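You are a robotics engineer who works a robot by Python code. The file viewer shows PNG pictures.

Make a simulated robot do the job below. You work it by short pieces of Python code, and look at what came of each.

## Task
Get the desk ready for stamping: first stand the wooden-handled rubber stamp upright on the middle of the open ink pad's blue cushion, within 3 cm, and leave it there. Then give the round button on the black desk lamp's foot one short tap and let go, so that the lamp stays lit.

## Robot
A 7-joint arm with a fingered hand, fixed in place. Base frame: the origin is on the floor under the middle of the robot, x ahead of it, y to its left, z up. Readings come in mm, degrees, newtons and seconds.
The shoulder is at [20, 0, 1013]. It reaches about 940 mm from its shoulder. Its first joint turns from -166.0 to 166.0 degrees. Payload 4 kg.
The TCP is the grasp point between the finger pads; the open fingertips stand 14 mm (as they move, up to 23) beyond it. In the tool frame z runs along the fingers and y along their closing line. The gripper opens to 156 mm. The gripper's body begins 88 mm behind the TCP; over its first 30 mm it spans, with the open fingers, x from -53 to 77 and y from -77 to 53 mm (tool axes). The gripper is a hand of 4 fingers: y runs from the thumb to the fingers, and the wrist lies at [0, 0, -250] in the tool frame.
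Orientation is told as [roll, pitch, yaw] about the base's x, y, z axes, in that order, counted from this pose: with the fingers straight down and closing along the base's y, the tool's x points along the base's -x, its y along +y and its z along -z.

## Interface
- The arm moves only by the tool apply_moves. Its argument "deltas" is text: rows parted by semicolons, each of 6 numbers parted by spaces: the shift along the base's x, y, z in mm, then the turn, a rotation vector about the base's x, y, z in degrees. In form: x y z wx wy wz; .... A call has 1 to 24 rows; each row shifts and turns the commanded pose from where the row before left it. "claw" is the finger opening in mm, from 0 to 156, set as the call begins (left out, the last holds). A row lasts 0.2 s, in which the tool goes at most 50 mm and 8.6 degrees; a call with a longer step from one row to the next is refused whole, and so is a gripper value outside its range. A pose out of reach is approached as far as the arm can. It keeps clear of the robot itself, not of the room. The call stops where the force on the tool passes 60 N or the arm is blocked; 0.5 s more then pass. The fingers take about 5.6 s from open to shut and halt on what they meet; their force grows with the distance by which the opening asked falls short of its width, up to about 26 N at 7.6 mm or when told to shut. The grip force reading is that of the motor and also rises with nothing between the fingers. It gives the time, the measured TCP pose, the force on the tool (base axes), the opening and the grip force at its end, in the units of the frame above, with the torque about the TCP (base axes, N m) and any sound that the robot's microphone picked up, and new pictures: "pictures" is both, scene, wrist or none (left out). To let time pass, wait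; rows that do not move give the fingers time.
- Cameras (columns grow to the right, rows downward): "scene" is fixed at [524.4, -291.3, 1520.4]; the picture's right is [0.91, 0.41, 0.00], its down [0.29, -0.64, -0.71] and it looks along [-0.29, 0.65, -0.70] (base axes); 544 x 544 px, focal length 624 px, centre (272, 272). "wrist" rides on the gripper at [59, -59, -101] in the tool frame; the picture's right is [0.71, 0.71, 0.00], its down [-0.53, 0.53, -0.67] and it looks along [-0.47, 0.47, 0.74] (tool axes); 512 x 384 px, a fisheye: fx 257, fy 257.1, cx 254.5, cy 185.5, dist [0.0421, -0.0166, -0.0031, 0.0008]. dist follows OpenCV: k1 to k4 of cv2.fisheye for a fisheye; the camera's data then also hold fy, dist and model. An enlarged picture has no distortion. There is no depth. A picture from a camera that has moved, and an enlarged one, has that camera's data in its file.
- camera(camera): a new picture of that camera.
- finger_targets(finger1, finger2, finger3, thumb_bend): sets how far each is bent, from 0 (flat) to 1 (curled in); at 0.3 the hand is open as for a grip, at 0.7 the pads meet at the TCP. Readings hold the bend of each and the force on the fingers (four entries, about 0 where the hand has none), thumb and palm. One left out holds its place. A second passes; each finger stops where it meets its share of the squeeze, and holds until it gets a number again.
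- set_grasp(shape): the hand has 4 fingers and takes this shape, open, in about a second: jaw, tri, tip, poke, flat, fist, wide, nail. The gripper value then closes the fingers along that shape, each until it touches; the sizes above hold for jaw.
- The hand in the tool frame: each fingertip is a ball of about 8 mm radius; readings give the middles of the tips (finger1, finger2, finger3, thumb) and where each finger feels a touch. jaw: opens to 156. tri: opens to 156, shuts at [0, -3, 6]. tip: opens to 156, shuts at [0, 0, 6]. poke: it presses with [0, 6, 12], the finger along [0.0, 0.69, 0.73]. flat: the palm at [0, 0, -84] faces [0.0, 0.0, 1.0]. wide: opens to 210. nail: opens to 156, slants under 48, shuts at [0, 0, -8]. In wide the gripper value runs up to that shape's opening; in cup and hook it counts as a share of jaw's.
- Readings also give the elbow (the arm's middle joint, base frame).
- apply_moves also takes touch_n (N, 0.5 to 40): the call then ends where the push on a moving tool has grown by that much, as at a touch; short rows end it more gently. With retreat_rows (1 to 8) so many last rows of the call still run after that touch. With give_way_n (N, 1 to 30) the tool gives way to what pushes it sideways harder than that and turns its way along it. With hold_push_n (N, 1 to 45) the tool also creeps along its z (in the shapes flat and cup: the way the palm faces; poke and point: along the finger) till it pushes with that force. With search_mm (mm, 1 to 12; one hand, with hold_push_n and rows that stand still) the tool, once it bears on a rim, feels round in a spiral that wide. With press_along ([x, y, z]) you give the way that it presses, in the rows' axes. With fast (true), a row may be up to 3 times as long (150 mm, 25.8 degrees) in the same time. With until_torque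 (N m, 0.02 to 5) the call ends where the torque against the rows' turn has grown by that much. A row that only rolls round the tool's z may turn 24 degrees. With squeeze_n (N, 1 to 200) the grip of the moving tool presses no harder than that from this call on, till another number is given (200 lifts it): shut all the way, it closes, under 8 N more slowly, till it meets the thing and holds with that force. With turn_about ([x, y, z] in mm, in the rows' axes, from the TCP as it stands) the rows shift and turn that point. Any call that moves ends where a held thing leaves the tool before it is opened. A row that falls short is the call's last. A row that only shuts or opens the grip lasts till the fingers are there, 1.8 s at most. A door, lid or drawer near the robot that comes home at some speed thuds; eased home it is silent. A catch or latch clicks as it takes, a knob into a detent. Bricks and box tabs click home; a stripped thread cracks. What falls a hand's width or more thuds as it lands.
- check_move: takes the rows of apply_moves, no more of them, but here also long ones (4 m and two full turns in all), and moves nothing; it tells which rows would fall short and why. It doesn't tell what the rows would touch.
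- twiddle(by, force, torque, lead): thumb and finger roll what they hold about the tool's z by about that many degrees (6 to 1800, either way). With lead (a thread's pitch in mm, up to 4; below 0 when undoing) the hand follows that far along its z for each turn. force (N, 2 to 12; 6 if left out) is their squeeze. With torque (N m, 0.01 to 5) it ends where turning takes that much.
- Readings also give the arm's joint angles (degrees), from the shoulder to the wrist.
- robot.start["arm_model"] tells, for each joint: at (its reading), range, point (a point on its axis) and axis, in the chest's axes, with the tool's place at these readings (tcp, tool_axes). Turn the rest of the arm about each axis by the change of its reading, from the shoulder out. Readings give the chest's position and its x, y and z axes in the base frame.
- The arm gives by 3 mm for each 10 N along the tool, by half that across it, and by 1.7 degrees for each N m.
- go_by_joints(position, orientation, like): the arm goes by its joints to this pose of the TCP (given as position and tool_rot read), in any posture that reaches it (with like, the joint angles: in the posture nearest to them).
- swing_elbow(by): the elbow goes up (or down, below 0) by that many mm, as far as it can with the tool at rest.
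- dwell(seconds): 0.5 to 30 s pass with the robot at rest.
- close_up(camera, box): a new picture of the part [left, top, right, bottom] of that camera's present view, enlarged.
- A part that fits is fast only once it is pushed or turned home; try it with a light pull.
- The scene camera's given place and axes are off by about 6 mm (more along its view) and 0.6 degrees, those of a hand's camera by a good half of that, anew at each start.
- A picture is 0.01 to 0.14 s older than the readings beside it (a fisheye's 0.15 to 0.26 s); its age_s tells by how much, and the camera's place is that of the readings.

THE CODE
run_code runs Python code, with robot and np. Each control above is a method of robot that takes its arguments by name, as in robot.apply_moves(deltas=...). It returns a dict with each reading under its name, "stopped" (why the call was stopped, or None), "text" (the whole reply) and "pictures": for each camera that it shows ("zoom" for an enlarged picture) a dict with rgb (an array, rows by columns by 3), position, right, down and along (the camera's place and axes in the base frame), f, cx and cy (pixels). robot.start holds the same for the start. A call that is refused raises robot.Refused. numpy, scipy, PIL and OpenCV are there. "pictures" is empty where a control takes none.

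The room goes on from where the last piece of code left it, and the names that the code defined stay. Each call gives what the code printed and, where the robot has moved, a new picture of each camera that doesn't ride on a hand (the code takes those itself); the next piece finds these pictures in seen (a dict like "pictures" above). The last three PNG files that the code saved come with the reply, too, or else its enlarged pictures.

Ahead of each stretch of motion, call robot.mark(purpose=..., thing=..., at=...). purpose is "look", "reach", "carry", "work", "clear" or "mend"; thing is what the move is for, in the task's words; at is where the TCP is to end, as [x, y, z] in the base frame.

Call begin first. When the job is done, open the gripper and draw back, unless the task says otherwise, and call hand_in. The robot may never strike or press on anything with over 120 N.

Request:
begin()

```text
The code runs in /workdir/runs/start0.
clock: 0.0
position: [172.9, 286.3, 996.8]
tool_rot: [0.1, 0.0, 0.1]
force: [-0.2, 0.3, 0.5]
wrist_torque: [0.0, -0.02, 0.0]
gripper_width: 155.7
finger_force: 0.0
shape: jaw
bend: [0.3, 0.3, 0.3, 0.3]
finger forces: [0.0, 0.0, 0.0, 0.1, 0.0, 0.0]
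fingertips: [[86.4, 0.7, 6.1], [0.3, 86.2, 6.3], [-86.4, -0.3, 5.9], [0.2, -86.5, 7.9]]
joint angles: [-0.3, -20.8, 51.4, 122.2, -163.0, -71.9, 134.3]
elbow: [-73.3, 29.3, 1324.2]
chest position: [-0.8, 0.3, 1012.5]
chest axes: [[1.0, 0.0004, 0.0], [-0.0004, 1.0, 0.0], [0.0, 0.0, 1.0]]
at 0 s; pictures: scene
```

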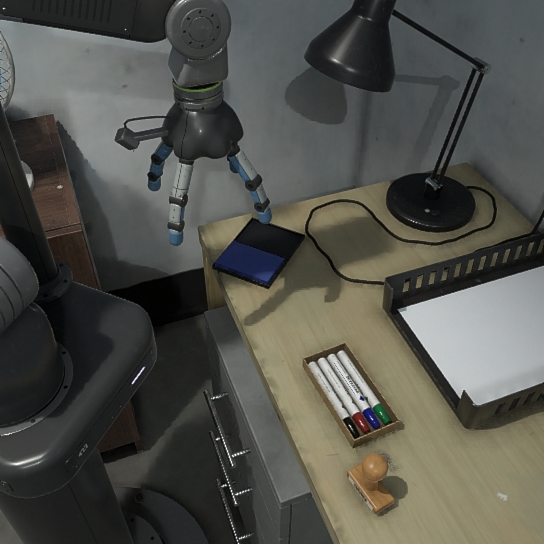

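```python
from PIL import Image
import json
print({k:v for k,v in robot.start.items() if k not in('pictures','text')})
def save(p,name,scale=1):
    im=Image.fromarray(np.asarray(p['rgb']).astype(np.uint8))
    if scale!=1: im=im.resize((int(im.width*scale),int(im.height*scale)),Image.LANCZOS)
    im.save(name)
def meta(p): return {k:(np.round(v,4).tolist() if not isinstance(v,str) else v) for k,v in p.items() if k!='rgb'}
S=robot.start['pictures']['scene'];print(meta(S))
zs=robot.close_up(camera='scene',box=[325,435,420,530])['pictures']['zoom'];save(zs,'zs.png');print(meta(zs),zs['rgb'].shape)
zp=robot.close_up(camera='scene',box=[205,200,315,310])['pictures']['zoom'];save(zp,'zp.png')
zl=robot.close_up(camera='scene',box=[375,145,485,255])['pictures']['zoom'];save(zl,'zl.png')
```

```text
{'stopped': None, 'clock': 0.0, 'position': [172.9, 286.3, 996.8], 'tool_rot': [0.1, 0.0, 0.1], 'force': [-0.2, 0.3, 0.5], 'wrist_torque': [0.0, -0.02, 0.0], 'gripper_width': 155.7, 'finger_force': 0.0, 'shape': 'jaw', 'bend': [0.3, 0.3, 0.3, 0.3], 'finger forces': [0.0, 0.0, 0.0, 0.1, 0.0, 0.0], 'fingertips': [[86.4, 0.7, 6.1], [0.3, 86.2, 6.3], [-86.4, -0.3, 5.9], [0.2, -86.5, 7.9]], 'joint angles': [-0.3, -20.8, 51.4, 122.2, -163.0, -71.9, 134.3], 'elbow': [-73.3, 29.3, 1324.2], 'chest position': [-0.8, 0.3, 1012.5], 'chest axes': [[1.0, 0.0004, 0.0], [-0.0004, 1.0, 0.0], [0.0, 0.0, 1.0]], 'arm_model': {'at': [-0.3, -20.83, 51.37, 122.22, -163.01, -71.92, 134.33], 'range': [[-164.0, 164.0], [-84.0, 118.0], [-147.0, 147.0], [2.0, 147.0], [-164.0, 164.0], [-115.0, 55.0], [-172.0, 172.0]], 'point': [[20.0, 0.0, -164.7], [20.0, 0.0, 0.0], [-14.7, -0.2, 91.3], [-74.2, 28.6, 312.7], [5.3, 121.6, 310.4], [173.7, 286.2, 233.4], [173.7, 286.2, 163.4]], 'axis': [[0.0, 0.0, -1.0], [-0.0053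, 1.0, 0.0], [-0.3557, -0.0019, 0.9346], [-0.7334, 0.6204, -0.2778], [0.6797, 0.6645, -0.3104], [0.6991, -0.7151, 0.0001], [0.0, -0.0001, -1.0]], 'slides': [False, False, False, False, False, False, False], 'tcp': [173.7, 286.2, -16.9], 'tool_axes': [[-1.0, -0.0004, 0.0], [-0.0004, 1.0, -0.0001], [0.0, -0.0001, -1.0]]}}
{'position': [524.4, -291.3, 1520.4], 'right': [0.9109, 0.4127, 0.0], 'down': [0.2896, -0.6391, -0.7125], 'along': [-0.2941, 0.649, -0.7017], 'f': 623.9, 'cx': 272.0, 'cy': 272.0, 'age_s': 0.049}
{'position': [524.4, -291.3, 1520.4], 'right': [0.9109, 0.4127, 0.0], 'down': [0.2896, -0.6391, -0.7125], 'along': [-0.2941, 0.649, -0.7017], 'f': 3572.7, 'cx': -303.5, 'cy': -933.4, 'age_s': 0.049} (544, 544, 3)
at 0 s; pictures: zs.png, zp.png, zl.png
```

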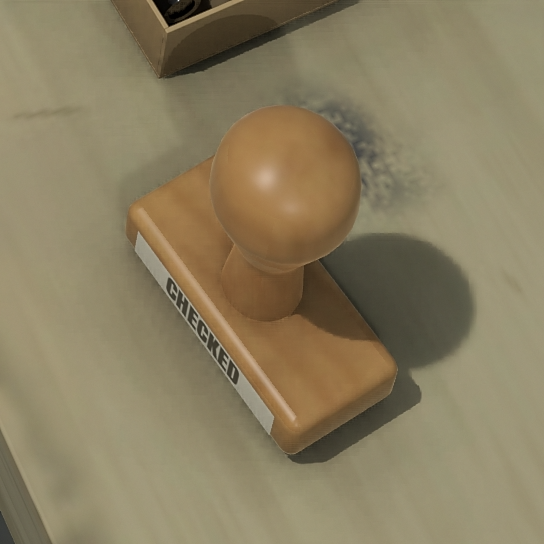

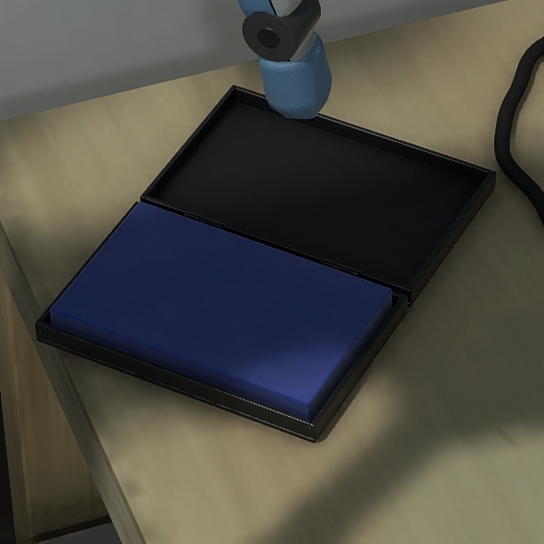

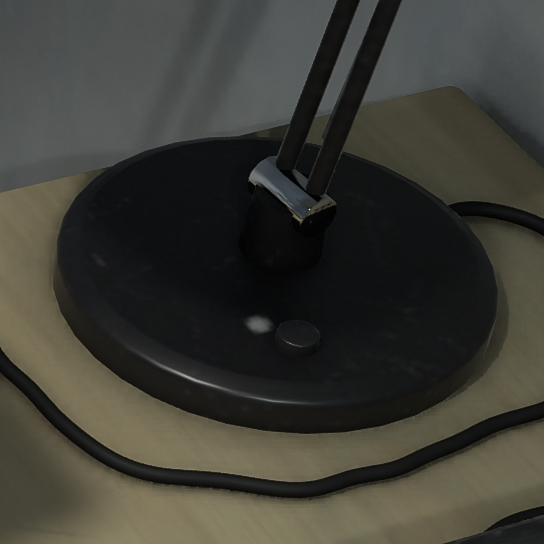

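```python
W0=robot.camera(camera='wrist')['pictures']['wrist'];print(meta(W0));save(W0,'w0.png',2)
save(S,'s0.png',2)
```

```text
{'position': [114.6, 227.9, 1097.2], 'right': [-0.7078, 0.7064, -0.0007], 'down': [0.5259, 0.5276, 0.6672], 'along': [0.4717, 0.4719, -0.7449], 'f': 257.0, 'cx': 254.5, 'cy': 185.5, 'fy': 257.1, 'dist': [0.0421, -0.0166, -0.0031, 0.0008], 'model': 'fisheye', 'age_s': 0.21}
at 0 s; pictures: w0.png, s0.png
```

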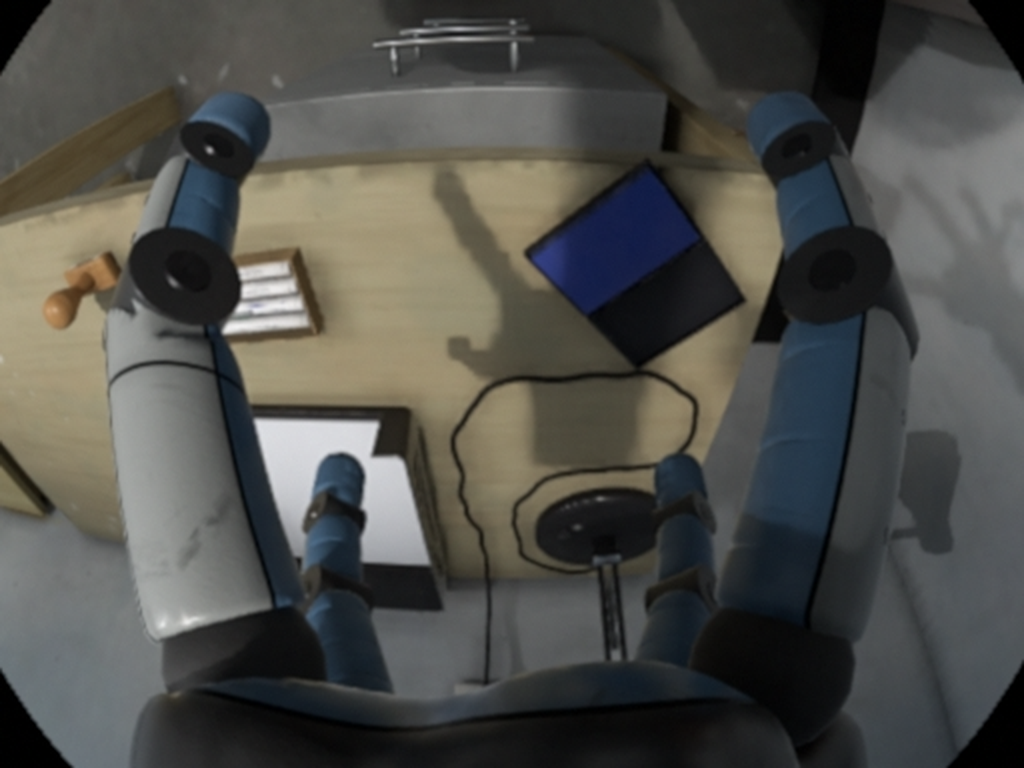

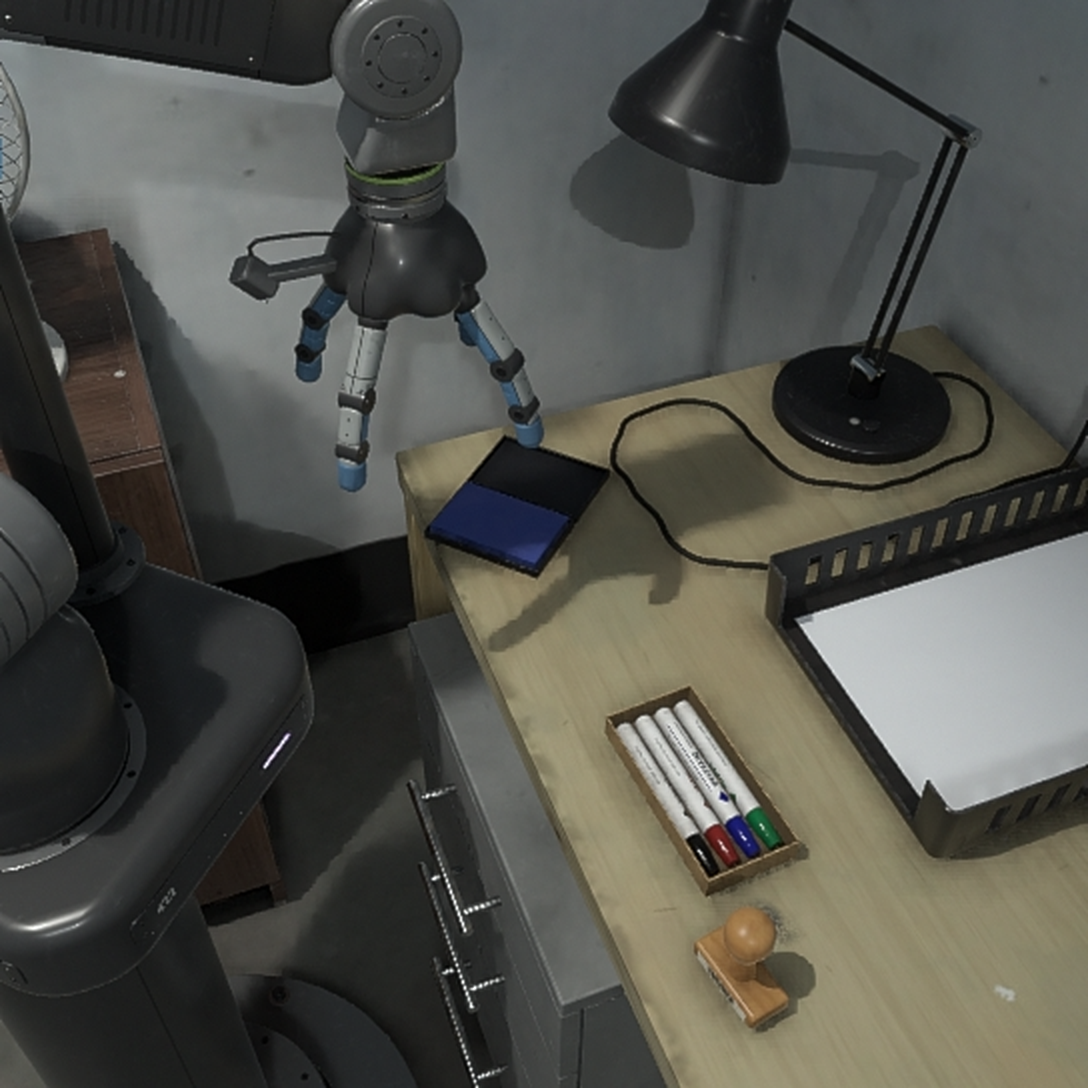

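```python
wp=robot.close_up(camera='wrist',box=[255,70,380,195])['pictures']['zoom'];save(wp,'wp.png');print(meta(wp),wp['rgb'].shape)
ws=robot.close_up(camera='wrist',box=[5,105,85,185])['pictures']['zoom'];save(ws,'ws.png');print(meta(ws))
wl=robot.close_up(camera='wrist',box=[260,225,340,305])['pictures']['zoom'];save(wl,'wl.png');print(meta(wl))
```

```text
{'position': [114.6, 227.9, 1097.2], 'right': [-0.7078, 0.7064, -0.0007], 'down': [0.5259, 0.5276, 0.6672], 'along': [0.4717, 0.4719, -0.7449], 'f': 911.1, 'cx': -2.0, 'cy': 474.0, 'age_s': 0.21} (512, 512, 3)
{'position': [114.6, 227.9, 1097.2], 'right': [-0.7078, 0.7064, -0.0007], 'down': [0.5259, 0.5276, 0.6672], 'along': [0.4717, 0.4719, -0.7449], 'f': 719.2, 'cx': 1058.4, 'cy': 427.4, 'age_s': 0.21}
{'position': [114.6, 227.9, 1097.2], 'right': [-0.7078, 0.7064, -0.0007], 'down': [0.5259, 0.5276, 0.6672], 'along': [0.4717, 0.4719, -0.7449], 'f': 1420.7, 'cx': -21.4, 'cy': -220.2, 'age_s': 0.21}
at 0 s; pictures: wp.png, ws.png, wl.png
```

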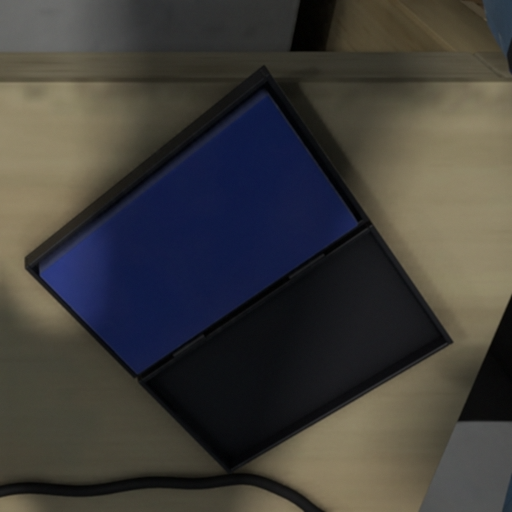

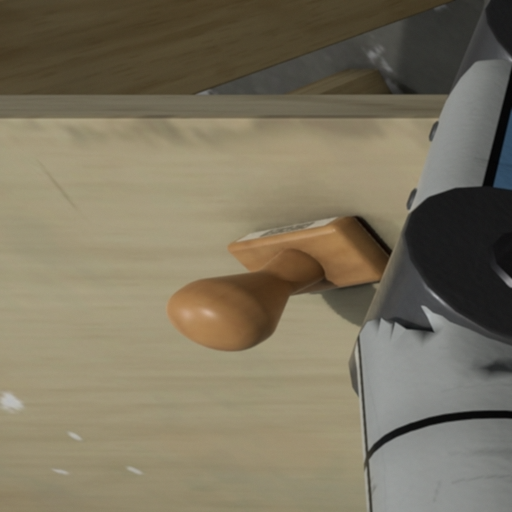

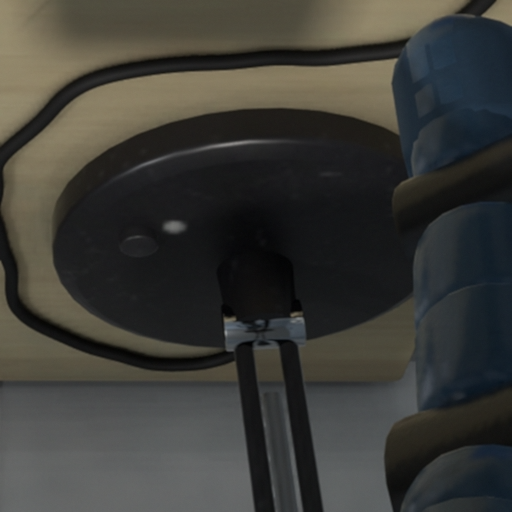

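```python
import cv2
def ray(p,u,v):
    if p.get('model')=='fisheye':
        K=np.array([[p['f'],0,p['cx']],[0,p['fy'],p['cy']],[0,0,1.]])
        x,y=cv2.fisheye.undistortPoints(np.array([[[u,v]]],float),K,np.array(p['dist'],float))[0,0]
    else:
        x=(u-p['cx'])/p['f'];y=(v-p['cy'])/p['f']
    d=x*np.array(p['right'])+y*np.array(p['down'])+np.array(p['along'])
    return np.array(p['position'],float),d/np.linalg.norm(d)
def tri(*obs):
    A=np.zeros((3,3));b=np.zeros(3);R=[ray(*o) for o in obs]
    for o,d in R:
        M=np.eye(3)-np.outer(d,d);A+=M;b+=M@o
    x=np.linalg.solve(A,b)
    return x,[round(float(np.linalg.norm(np.cross(x-o,d))),1) for o,d in R]
def onz(p,u,v,z):
    o,d=ray(p,u,v);return o+d*(z-o[2])/d[2]
def proj(p,X):
    d=np.array(X,float)-np.array(p['position']);x,y,z=d@np.array(p['right']),d@np.array(p['down']),d@np.array(p['along'])
    if p.get('model')=='fisheye':
        r=np.hypot(x,y);th=np.arctan2(r,z);k=p['dist'];td=th*(1+k[0]*th**2+k[1]*th**4+k[2]*th**6+k[3]*th**8)
        return np.array([p['cx']+p['f']*td*x/r,p['cy']+p['fy']*td*y/r])
    return np.array([p['cx']+p['f']*x/z,p['cy']+p['f']*y/z])
np.set_printoptions(precision=1,suppress=True)
pairs={'A':((zp,138,203),(wp,358,222)),'B':((zp,391,289),(wp,138,374)),'C':((zp,308,405),(wp,39,271)),'D':((zp,51,309),(wp,266,92)),
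'lid1':((zp,236,86),(wp,452,342)),'lid2':((zp,495,172),(wp,229,473)),
'button':((zl,298,333),(wl,138,246)),'knob':((zs,286,182),(ws,222,313)),
'boxcorner1':((S,303.5,359),(W0,149,125)),'boxcorner2':((S,344.5,344),(W0,159,167)),
'tray':((S,385,278),(W0,203,228))}
for k,o in pairs.items(): print(k,*tri(*o))
```

```text
A [128.8 420.2 798.7] [1.8, 1.8]
B [226.1 418.5 796.3] [1.4, 1.4]
C [223.  357.4 794.7] [1.3, 1.3]
D [126.2 360.3 797.8] [1.7, 1.7]
lid1 [129.8 495.5 794.7] [0.8, 0.8]
lid2 [233.7 493.2 792. ] [0.7, 0.7]
button [430.1 632.9 803.8] [0.7, 0.7]
knob [485.6  93.7 835.6] [1.5, 1.5]
boxcorner1 [334.5 237.9 789.4] [0.7, 0.7]
boxcorner2 [381.7 286.7 795.5] [1.5, 1.5]
tray [402.9 398.4 839. ] [0.3, 0.3]
at 0 s; pictures: none, as the robot has not moved
```

```python
print('pad base corner',tri((zp,316,442),(wp,26,259)))
print('pad base corner D',tri((zp,37,341),(wp,263,67)))
print('white spot',tri((S,502.5,496),(ws,10,402)))
print('stamp top far-left',tri((zs,133,206),(ws,337,226)))
print('stamp top near',tri((zs,294,425),(ws,231,248)))
print('stamp bot far-left',tri((zs,126,236),(ws,355,217)))
print('label', tri((zs,138,232),(ws,327,224)), tri((zs,273,417),(ws,238,242)))
print('neck base', tri((zs,262,285),(ws,296,270)))
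for z in (775,780,785,790,795):
    P=[onz(zs,*q,z) for q in [(130,206),(294,430),(398,368)]]
    print(z,P,np.linalg.norm(P[0]-P[1]),np.linalg.norm(P[2]-P[1]),np.degrees(np.arctan2(*(P[1]-P[0])[1::-1])),np.degrees(np.arctan2(*(P[2]-P[1])[1::-1])),(P[0]+P[2])/2)
d=np.linalg.norm(np.array([485.6,93.7,835.6])-S['position']);print(d, 150/3572.7*(np.array([485.6,93.7,835.6])-S['position'])@S['along'])
save(zs,'zs.png',2);save(ws,'ws.png',2)
```

```text
pad base corner (array([227.4, 355.2, 781.5]), [1.9, 1.9])
pad base corner D (array([122.2, 358. , 783.9]), [2.9, 2.9])
white spot (array([604.8,  66.4, 868.4]), [32.1, 32.1])
stamp top far-left (array([454.2, 100. , 790. ]), [1.8, 1.8])
stamp top near (array([501.9,  67.4, 790.1]), [2.2, 2.2])
stamp bot far-left (array([454.7,  99.6, 778.5]), [2.8, 2.8])
label (array([457.4,  95.7, 788.7]), [2.2, 2.2]) (array([497.4,  68.2, 788.6]), [2.5, 2.5])
neck base (array([486.9,  92.8, 795.2]), [3.3, 3.3])
775 [array([451.2, 106.1, 775. ]), array([500.5,  71.7, 775. ]), array([516.8,  94.3, 775. ])] 60.09776917911786 27.88684216497739 -34.927552801358864 54.087127713326424 [484.  100.2 775. ]
780 [array([451.7, 103.4, 780. ]), array([500.6,  69.3, 780. ]), array([516.9,  91.7, 780. ])] 59.69464488894398 27.699782585121145 -34.92755280135884 54.087127713326325 [484.3  97.6 780. ]
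785 [array([452.2, 100.8, 785. ]), array([500.8,  66.8, 785. ]), array([516.9,  89.1, 785. ])] 59.2915205987702 27.512723005264835 -34.92755280135887 54.087127713326424 [484.6  94.9 785. ]
790 [array([452.7,  98.1, 790. ]), array([501. ,  64.4, 790. ]), array([517. ,  86.5, 790. ])] 58.88839630859627 27.325663425408475 -34.92755280135881 54.08712771332645 [484.8  92.3 790. ]
795 [array([453.2,  95.4, 795. ]), array([501.1,  62. , 795. ]), array([517. ,  83.9, 795. ])] 58.4852720184225 27.13860384555216 -34.92755280135884 54.08712771332655 [485.1  89.7 795. ]
786.5630807506795 31.144522629943747
at 0 s; pictures: zs.png, ws.png
```

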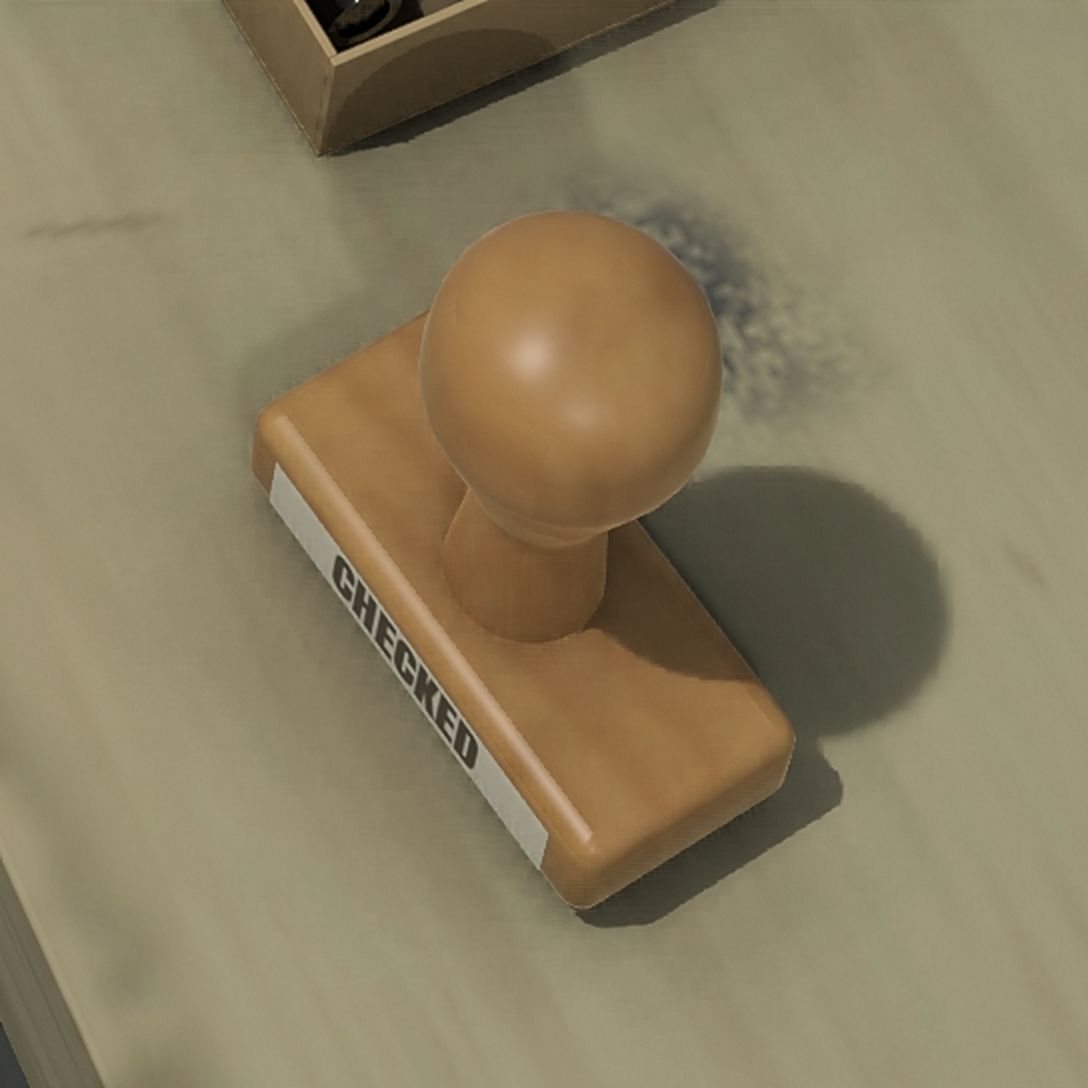

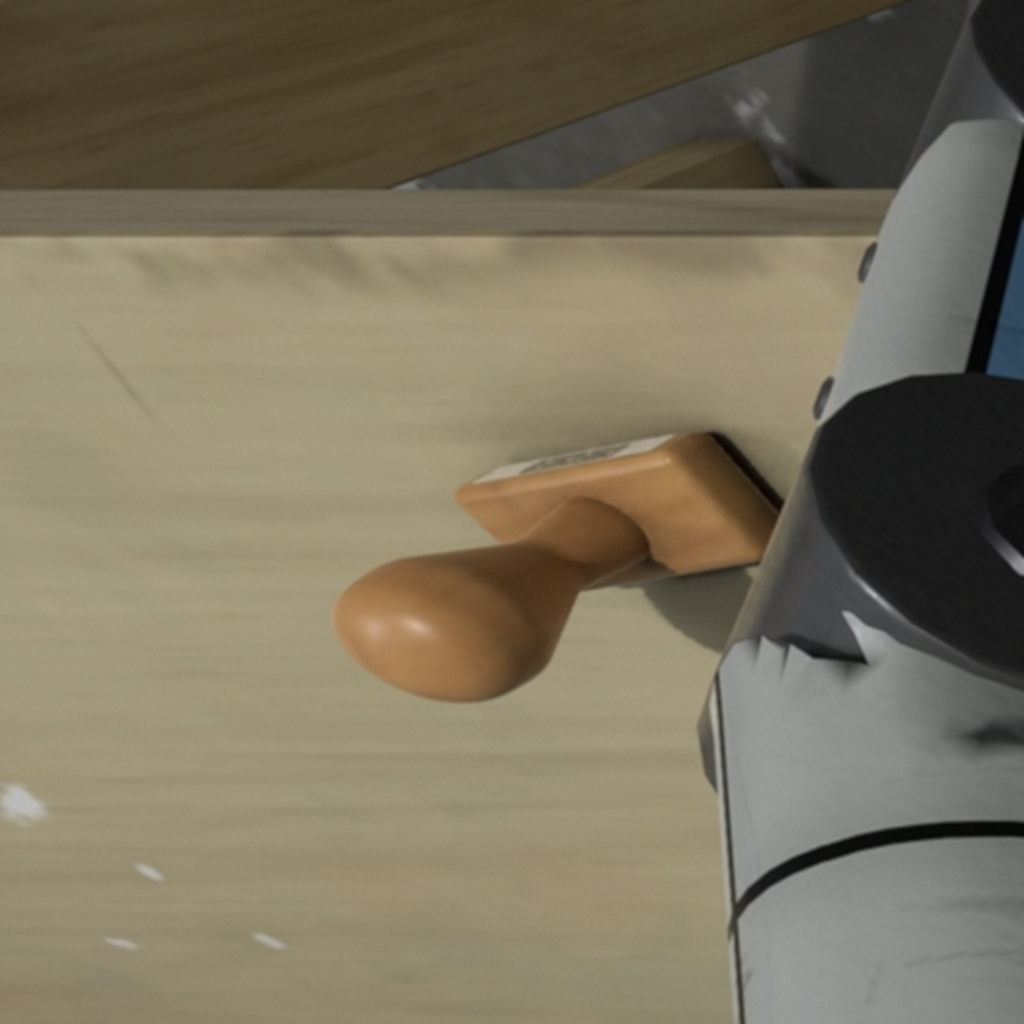

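```python
from scipy.spatial.transform import Rotation as Rot
R0=np.diag([-1.,1,-1])
def toolR(rpy): return Rot.from_euler('xyz',rpy,degrees=True).as_matrix()@R0
st=robot.start
for t in st['fingertips']:
    X=np.array(st['position'])+toolR(st['tool_rot'])@np.array(t);print(X,proj(S,X),proj(W0,X))
zh=robot.close_up(camera='scene',box=[135,130,285,280])['pictures']['zoom']
im=np.array(zh['rgb']).astype(np.uint8).copy()
for t in st['fingertips']:
    X=np.array(st['position'])+toolR(st['tool_rot'])@np.array(t);u=proj(zh,X)
    cv2.circle(im,tuple(int(round(a)) for a in u),int(8*zh['f']/((X-zh['position'])@zh['along'])),(255,0,0),1)
Image.fromarray(im).resize((1088,1088),Image.LANCZOS).save('zh.png')
zsh=robot.close_up(camera='scene',box=[285,0,515,230])['pictures']['zoom'];save(zsh,'zsh.png',2)
print('hinge',tri((zl,292,190),(wl,264,330)))
print('hinge ends',tri((zl,262,172),(wl,304,328)),tri((zl,320,213),(wl,225,333)))
```

```text
[ 86.5 286.9 990.7] [157.8 187.3] [395.3  60.4]
[172.4 372.5 990.7] [239.9 169.6] [340.6 235.6]
[259.3 286.2 990.9] [269.6 220.1] [168.6 235.9]
[172.9 199.8 988.7] [179.8 243.1] [116.7  57.7]
hinge (array([410.9, 683.6, 827.6]), [1.3, 1.3])
hinge ends (array([397.8, 690.8, 828.1]), [0.4, 0.4]) (array([423.7, 675.1, 827.1]), [1.0, 1.0])
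at 0 s; pictures: zh.png, zsh.png
```

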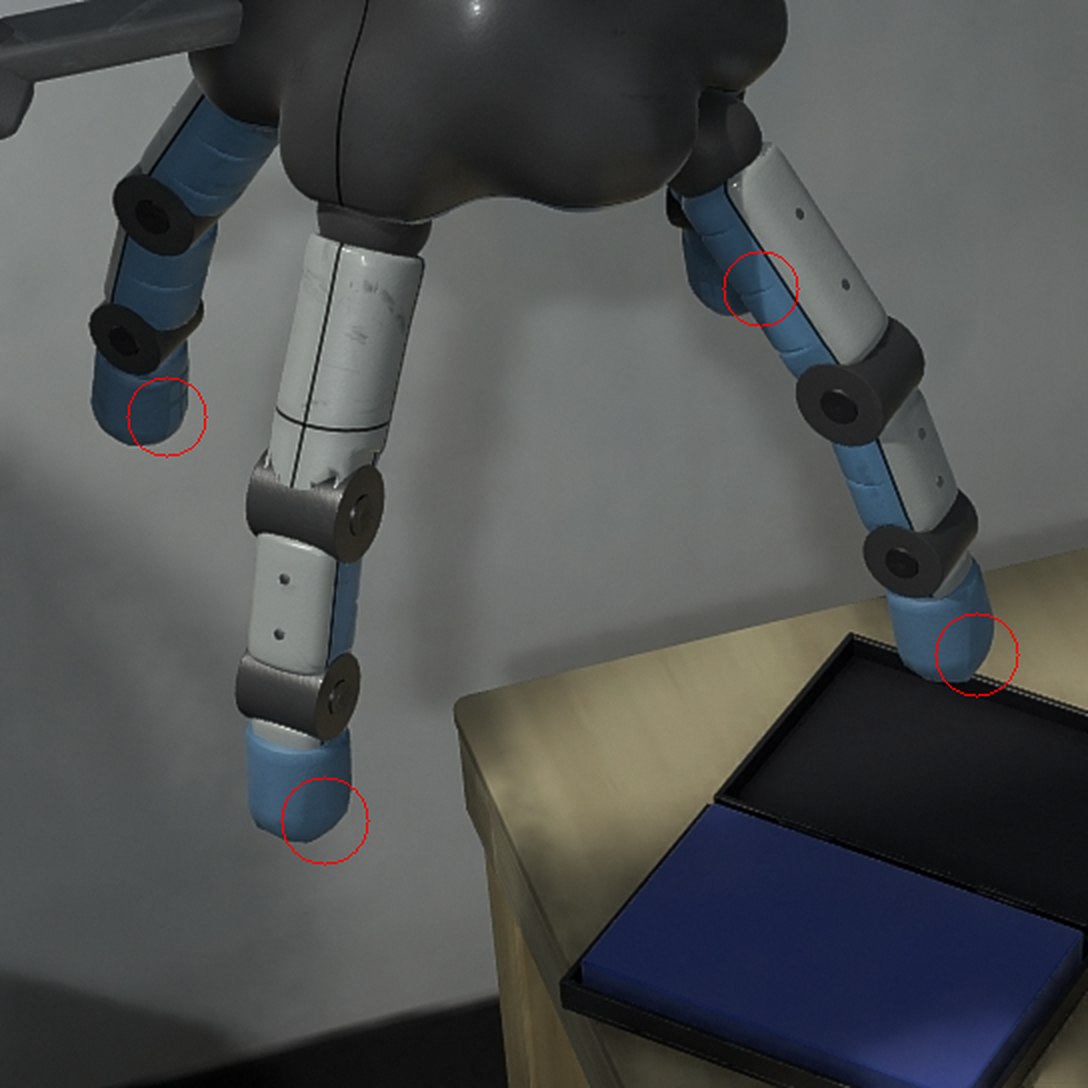

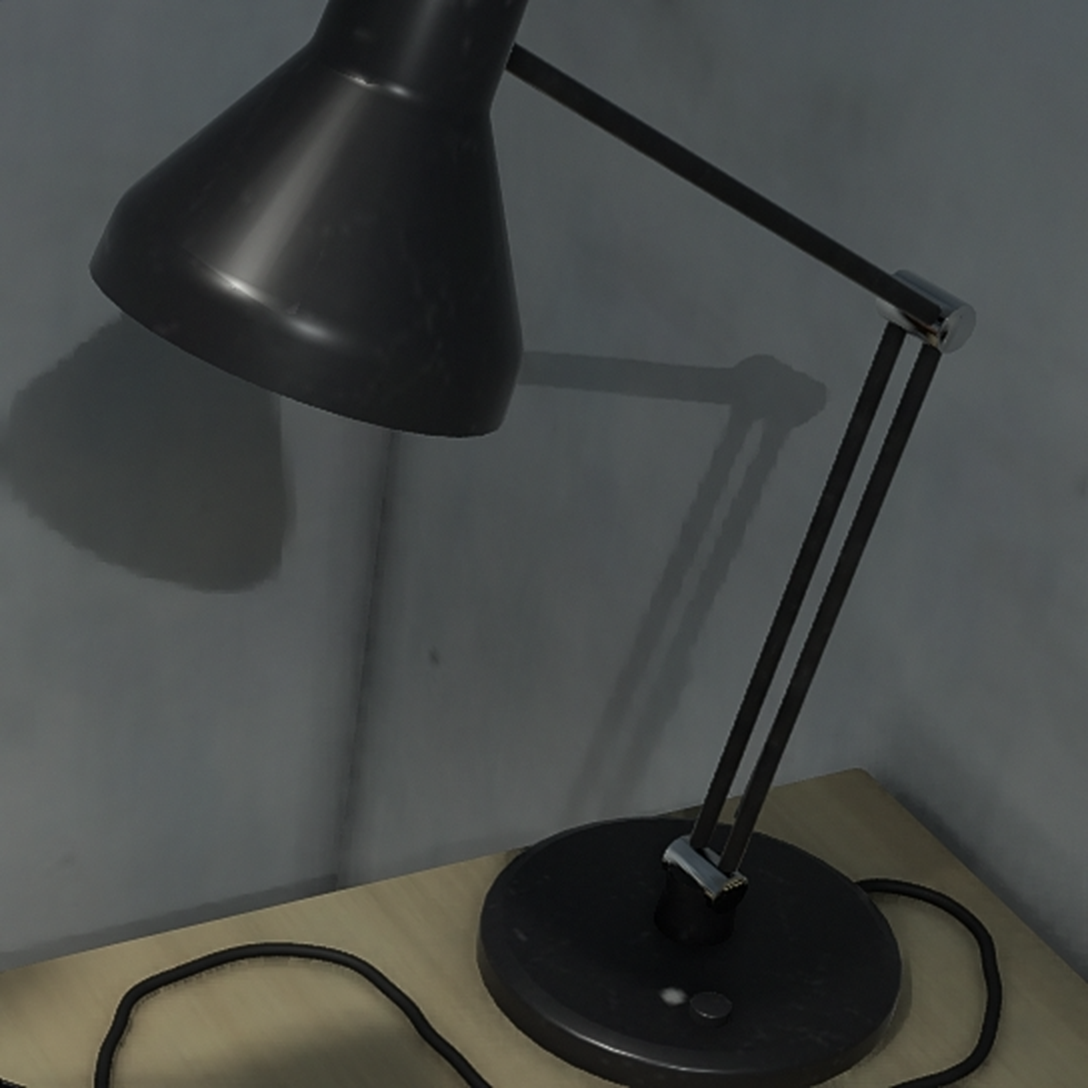

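```python
H=np.array([411,683.5,827.6])
def planeof(p,a,b):
    o,d1=ray(p,*a);_,d2=ray(p,*b);n=np.cross(d1,d2);return n/np.linalg.norm(n)
n1=planeof(zsh,(716/2,857/2),(915/2,337/2));n2=planeof(wl,(266,345),(288,510))
d=np.cross(n1,n2);d/=np.linalg.norm(d);d*=np.sign(d[2]);print('rod dir',d*100)
for hd in (-25,-31,-37,-45):
    n=np.array([np.cos(np.radians(hd)),np.sin(np.radians(hd)),0])
    out={}
    for k,q in {'elbow':(925,310),'shade joint':(510,58),'rimL':(92,268),'rimR':(500,428),'rimC':(300,335),'neck':(405,65)}.items():
        o,dd=ray(zsh,q[0]/2,q[1]/2);t=((H-o)@n)/(dd@n);out[k]=o+t*dd
    print(hd,out,'diam',np.hypot(430,140)/2/zsh['f']*((out['rimC']-o)@zsh['along']))
im=np.array(W0['rgb']).astype(np.uint8).copy();im=cv2.resize(im,None,fx=2,fy=2,interpolation=cv2.INTER_CUBIC)
for t in st['fingertips']:
    X=np.array(st['position'])+toolR(st['tool_rot'])@np.array(t);u=proj(W0,X)*2+0.5
    cv2.circle(im,tuple(int(round(a)) for a in u),int(2*8*257/np.linalg.norm(X-W0['position'])),(255,0,0),1)
Image.fromarray(im).save('w0.png')
```

```text
rod dir [11.2 13.  98.5]
-25 {'elbow': array([ 436.3,  737.7, 1040.2]), 'shade joint': array([ 331.7,  513.4, 1192.8]), 'rimL': array([ 266. ,  372.7, 1180.8]), 'rimR': array([ 339.8,  530.8, 1075.4]), 'rimC': array([ 299.9,  445.3, 1136.5]), 'neck': array([ 313.3,  473.9, 1202.3])} diam 124.64385220922644
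-31 {'elbow': array([ 437.2,  727.1, 1045.1]), 'shade joint': array([ 325.1,  540.6, 1181.7]), 'rimL': array([ 249.6,  414.9, 1159.1]), 'rimR': array([ 334.2,  555.7, 1061.9]), 'rimC': array([ 289.2,  480.7, 1118. ]), 'neck': array([ 304.4,  506.1, 1189. ])} diam 130.63144574018443
-37 {'elbow': array([ 437.9,  719.2, 1048.8]), 'shade joint': array([ 319.9,  562.6, 1172.7]), 'rimL': array([ 235.6,  450.8, 1140.8]), 'rimR': array([ 329.7,  575.7, 1051.1]), 'rimC': array([ 280.2,  510. , 1102.8]), 'neck': array([ 297.1,  532.4, 1178. ])} diam 135.58193280204245
-45 {'elbow': array([ 438.6,  711.1, 1052.6]), 'shade joint': array([ 314.1,  586.6, 1162.9]), 'rimL': array([ 219.6,  492.1, 1119.7]), 'rimR': array([ 324.9,  597.4, 1039.4]), 'rimC': array([ 270.3,  542.8, 1085.7]), 'neck': array([ 289.1,  561.6, 1165.9])} diam 141.12762686715166
at 0 s; pictures: w0.png
```

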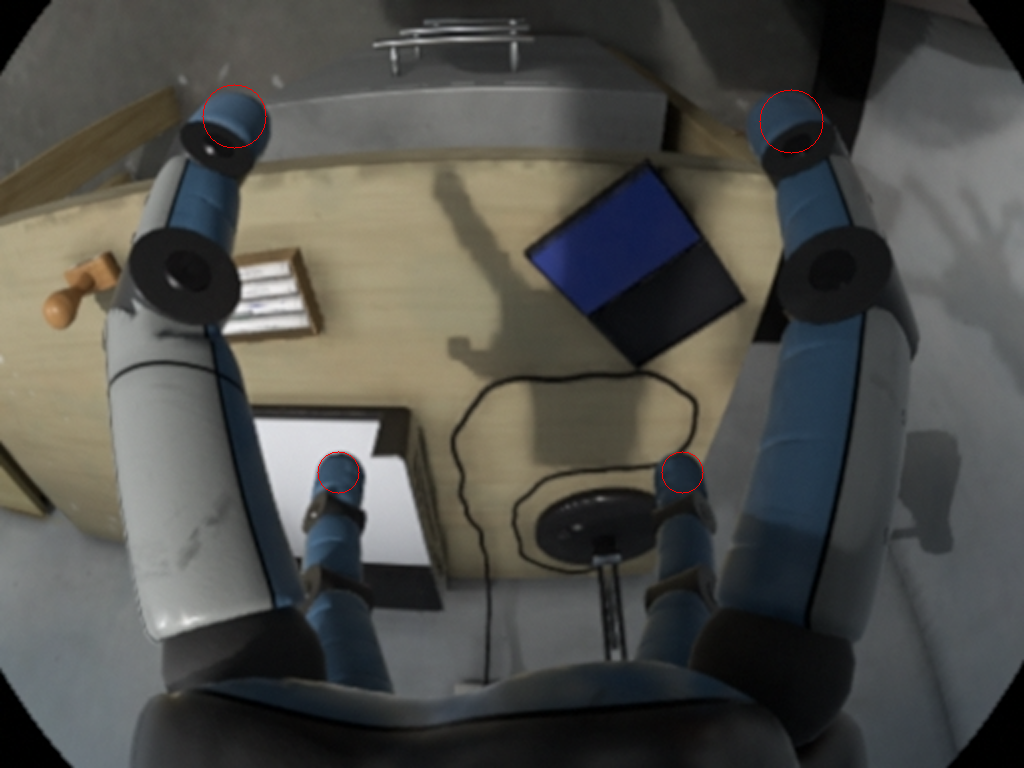

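```python
def gam(p,name,g=0.55,scale=2):
    a=(np.asarray(p['rgb'])/255.)**g*255
    im=Image.fromarray(a.astype(np.uint8));im.resize((im.width*scale,im.height*scale),Image.LANCZOS).save(name)
z1=robot.close_up(camera='scene',box=[405,168,460,223])['pictures']['zoom'];gam(z1,'z1.png')
z2=robot.close_up(camera='scene',box=[455,42,505,92])['pictures']['zoom'];gam(z2,'z2.png')
w1=robot.close_up(camera='wrist',box=[265,255,345,335])['pictures']['zoom'];gam(w1,'w1.png')
AM=robot.start['arm_model'];CH=np.array(robot.start['chest position'])
def fk(q):
    R=np.eye(3);t=np.zeros(3);pts=[];axs=[]
    for i in range(7):
        p=R@np.array(AM['point'][i])+t;a=R@np.array(AM['axis'][i]);pts.append(p+CH);axs.append(a)
        Ri=Rot.from_rotvec(a/np.linalg.norm(a)*np.radians(q[i]-AM['at'][i])).as_matrix()
        R=Ri@R;t=Ri@(t-p)+p
    return R@np.array(AM['tcp'])+t+CH,R@np.array(AM['tool_axes']).T,pts,axs
print(fk(st['joint angles']))
```

```text
(array([172.8, 286.8, 995.6]), array([[-1., -0., -0.],
       [-0.,  1.,  0.],
       [ 0.,  0., -1.]]), [array([ 19.2,   0.3, 847.8]), array([  19.2,    0.3, 1012.5]), array([ -15.5,    0.1, 1103.8]), array([ -74.9,   28.9, 1325.2]), array([   4.6,  122. , 1322.9]), array([ 172.9,  286.7, 1245.9]), array([ 172.9,  286.7, 1175.9])], [array([ 0.,  0., -1.]), array([-0.,  1.,  0.]), array([-0.4, -0. ,  0.9]), array([-0.7,  0.6, -0.3]), array([ 0.7,  0.7, -0.3]), array([ 0.7, -0.7, -0. ]), array([-0.,  0., -1.])])
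at 0 s; pictures: z1.png, z2.png, w1.png
```

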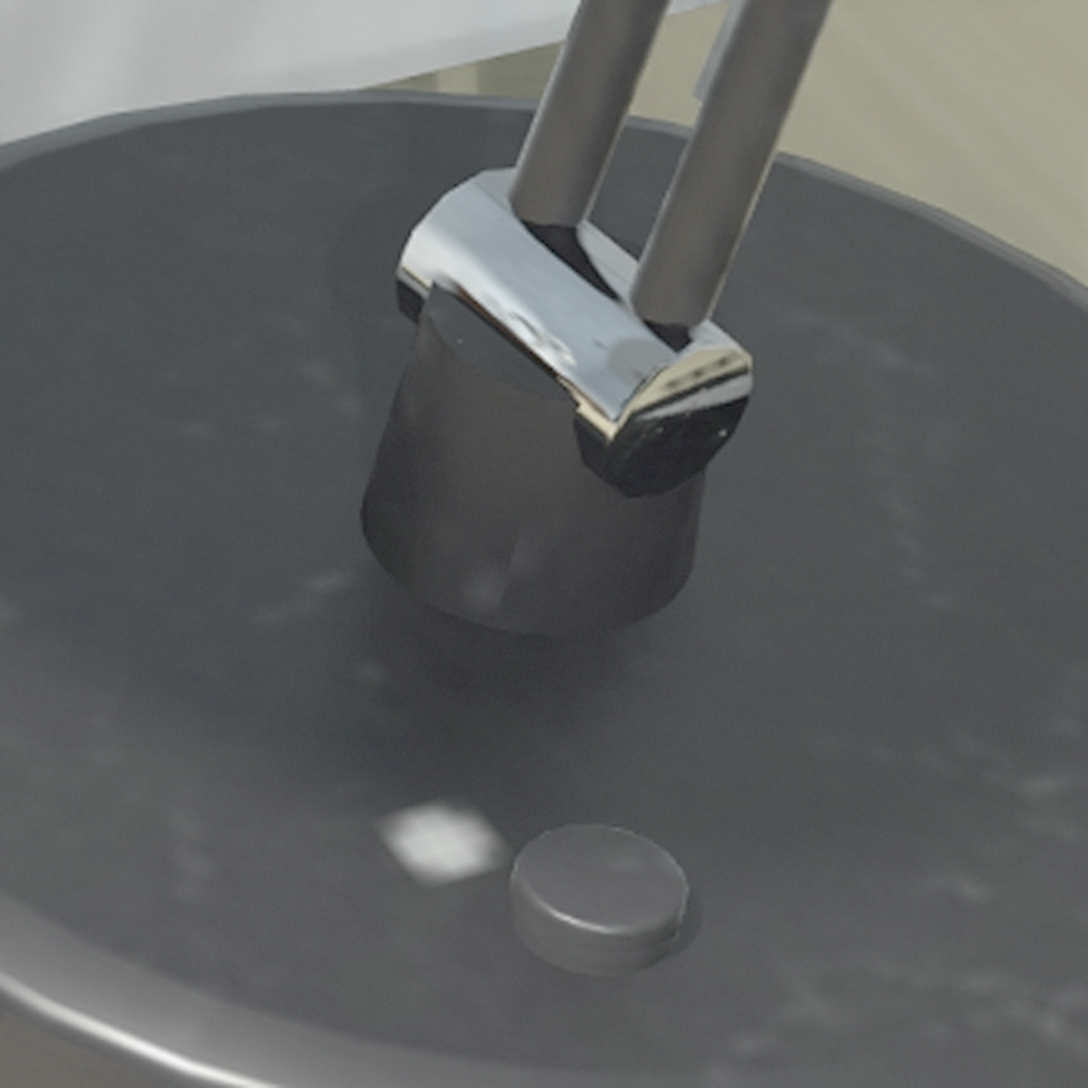

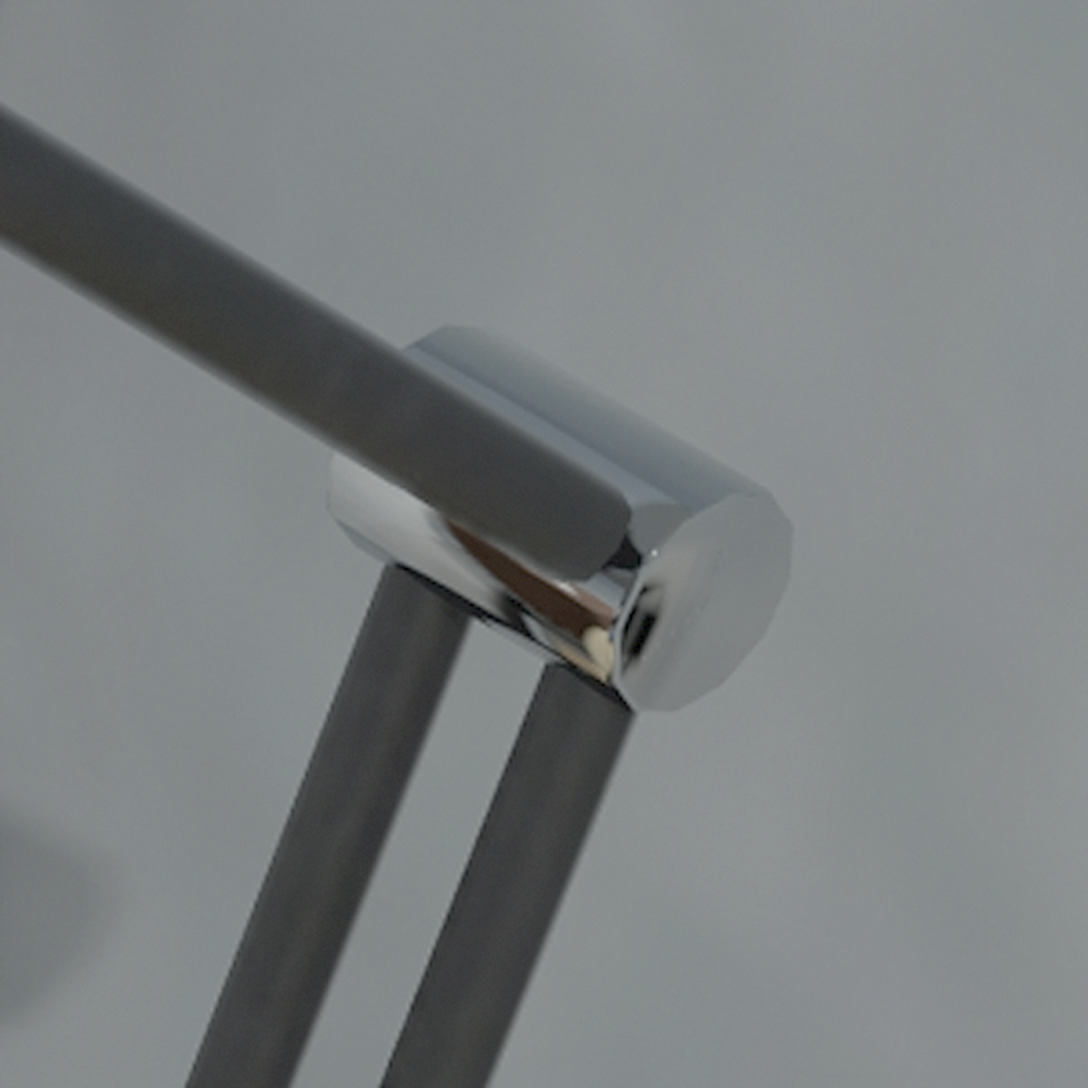

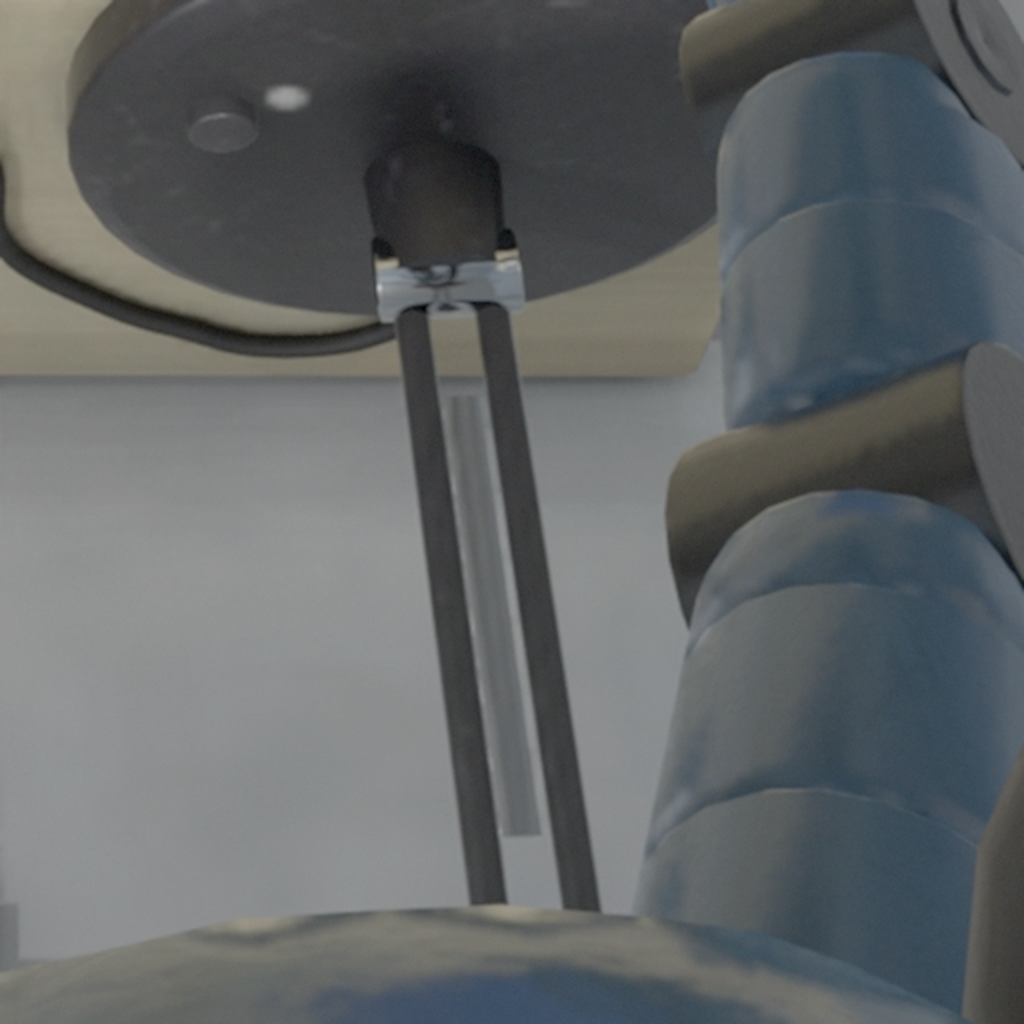

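```python
def head(p,a,b,z):
    A=onz(p,a[0]/2,a[1]/2,z);B=onz(p,b[0]/2,b[1]/2,z);return round(np.degrees(np.arctan2(*(B-A)[1::-1])),1),round(np.linalg.norm(B-A),1)
print(head(z2,(468,327),(768,491),1055),head(z1,(400,265),(618,422),828),head(z1,(548,208),(671,305),835),head(w1,(492,305),(412,310),835),head(w1,(522,260),(378,268),825))
print('button',tri((z1,600/2,879/2),(w1,223/2,132/2)),head(z1,(511,870),(689,888),804))
cur=dict(st)
def path(p0,r0,way,r1,n,ease=True,rspan=(0,1)):
    """smooth Bezier path from p0 through control points way[:-1] to way[-1]; r0,r1 Rotations"""
    P=[np.array(p0,float)]+[np.array(w,float) for w in way]
    def bez(s):
        Q=P
        while len(Q)>1: Q=[a*(1-s)+b*s for a,b in zip(Q[:-1],Q[1:])]
        return Q[0]
    ss=np.linspace(0,1,400);C=np.array([bez(s) for s in ss]);L=np.r_[0,np.cumsum(np.linalg.norm(np.diff(C,axis=0),axis=1))]
    t=np.linspace(0,1,n+1)
    if ease: t=0.35*t+0.65*(t*t*(3-2*t))
    pts=np.array([[np.interp(a*L[-1],L,C[:,k]) for k in range(3)] for a in t])
    rv=(r1*r0.inv()).as_rotvec(degrees=True);tr=np.clip((t-rspan[0])/(rspan[1]-rspan[0]),0,1)
    return np.c_[np.diff(pts,axis=0),np.outer(np.diff(tr),rv)]
def txt(rows): return '; '.join(' '.join('%.2f'%a for a in r) for r in rows)
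def E(rpy): return Rot.from_euler('xyz',rpy,degrees=True)
def show(r):
    print({k:r[k] for k in r if k not in('pictures','text','chest position','chest axes')})
rows=path(cur['position'],E(cur['tool_rot']),[(460,110,990),(488,92,905)],E([0,0,-35]),16)
print(rows);print(robot.check_move(deltas=txt(rows))['text'])
```

```text
(np.float64(-34.6), np.float64(30.9)) (np.float64(-32.4), np.float64(29.0)) (np.float64(-35.9), np.float64(17.4)) (np.float64(-37.3), np.float64(16.9)) (np.float64(-38.3), np.float64(30.9))
button (array([430.2, 633.6, 803.4]), [0.4, 0.4]) (np.float64(15.0), np.float64(16.0))
[[  9.8  -6.   -0.3  -0.    0.   -1. ]
 [ 14.3  -8.8  -0.5  -0.    0.   -1.5]
 [ 18.1 -11.1  -0.8  -0.    0.   -1.9]
 [ 21.3 -13.1  -1.2  -0.    0.   -2.2]
 [ 23.8 -14.7  -1.7  -0.    0.   -2.5]
 [ 25.7 -15.8  -2.4  -0.    0.   -2.7]
 [ 26.9 -16.6  -3.2  -0.    0.   -2.8]
 [ 27.5 -16.9  -4.2  -0.    0.   -2.9]
 [ 27.3 -16.8  -5.3  -0.    0.   -2.9]
 [ 26.5 -16.3  -6.7  -0.    0.   -2.8]
 [ 24.8 -15.3  -8.2  -0.    0.   -2.7]
 [ 22.3 -13.8  -9.9  -0.    0.   -2.5]
 [ 18.8 -11.7 -11.6  -0.    0.   -2.2]
 [ 14.3  -8.9 -12.9  -0.    0.   -1.9]
 [  9.1  -5.7 -12.8  -0.    0.   -1.5]
 [  4.5  -2.8 -10.2  -0.    0.   -1. ]]
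every row is in reach
fingertips at the last pose, as now bent (base frame): [[418.0, 141.0, 898.0], [538.0, 162.0, 898.0], [559.0, 42.0, 899.0], [439.0, 22.0, 899.0]]
at 0 s; pictures: scene
```

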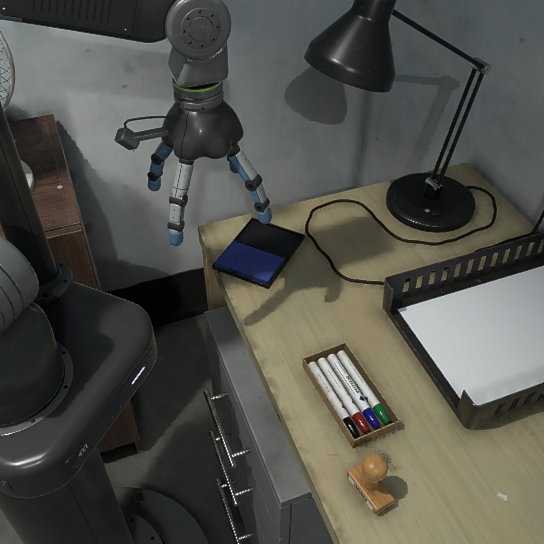

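```python
rows=path(cur['position'],E(cur['tool_rot']),[(470,104,990),(488,92,895)],E([0,0,20]),16)
c=robot.check_move(deltas=txt(rows));print(c['text'])
assert 'every row is in reach' in c['text']
robot.mark(purpose='reach',thing='wooden-handled rubber stamp',at=[488,92,843])
cur=robot.apply_moves(deltas=txt(rows),claw=66);show(cur)
W1=robot.camera(camera='wrist')['pictures']['wrist'];save(W1,'w1.png',2)
u=proj(W1,[487,92,815]);print(u)
ws1=robot.close_up(camera='wrist',box=[int(u[0]-60),int(u[1]-60),int(u[0]+60),int(u[1]+60)])['pictures']['zoom'];save(ws1,'ws1.png',2)
r1=cur
```

```text
every row is in reach
fingertips at the last pose, as now bent (base frame): [[408.0, 63.0, 888.0], [460.0, 173.0, 888.0], [570.0, 121.0, 888.0], [518.0, 11.0, 889.0]]
{'stopped': None, 'clock': 3.8, 'position': [490.6, 90.4, 894.5], 'tool_rot': [0.0, 0.3, 20.0], 'force': [-0.3, 0.1, -0.6], 'wrist_torque': [-0.02, -0.03, 0.01], 'gripper_width': 64.9, 'finger_force': 0.0, 'shape': 'jaw', 'bend': [0.53, 0.53, 0.53, 0.53], 'finger forces': [0.0, 0.1, 0.0, 0.0, 0.1, 0.1], 'fingertips': [[41.0, -0.7, 5.6], [0.2, 41.0, 5.8], [-41.5, -0.1, 5.9], [0.0, -41.6, 6.0]], 'joint angles': [116.7, -41.6, 109.0, 101.0, -137.9, -69.3, 50.4], 'elbow': [150.2, 184.8, 1248.4], "joints allow a turn about the tool's z of": [140.0, -240.0]}
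[258.2 108.2]
at 4 s; pictures: scene, w1.png, ws1.png
```

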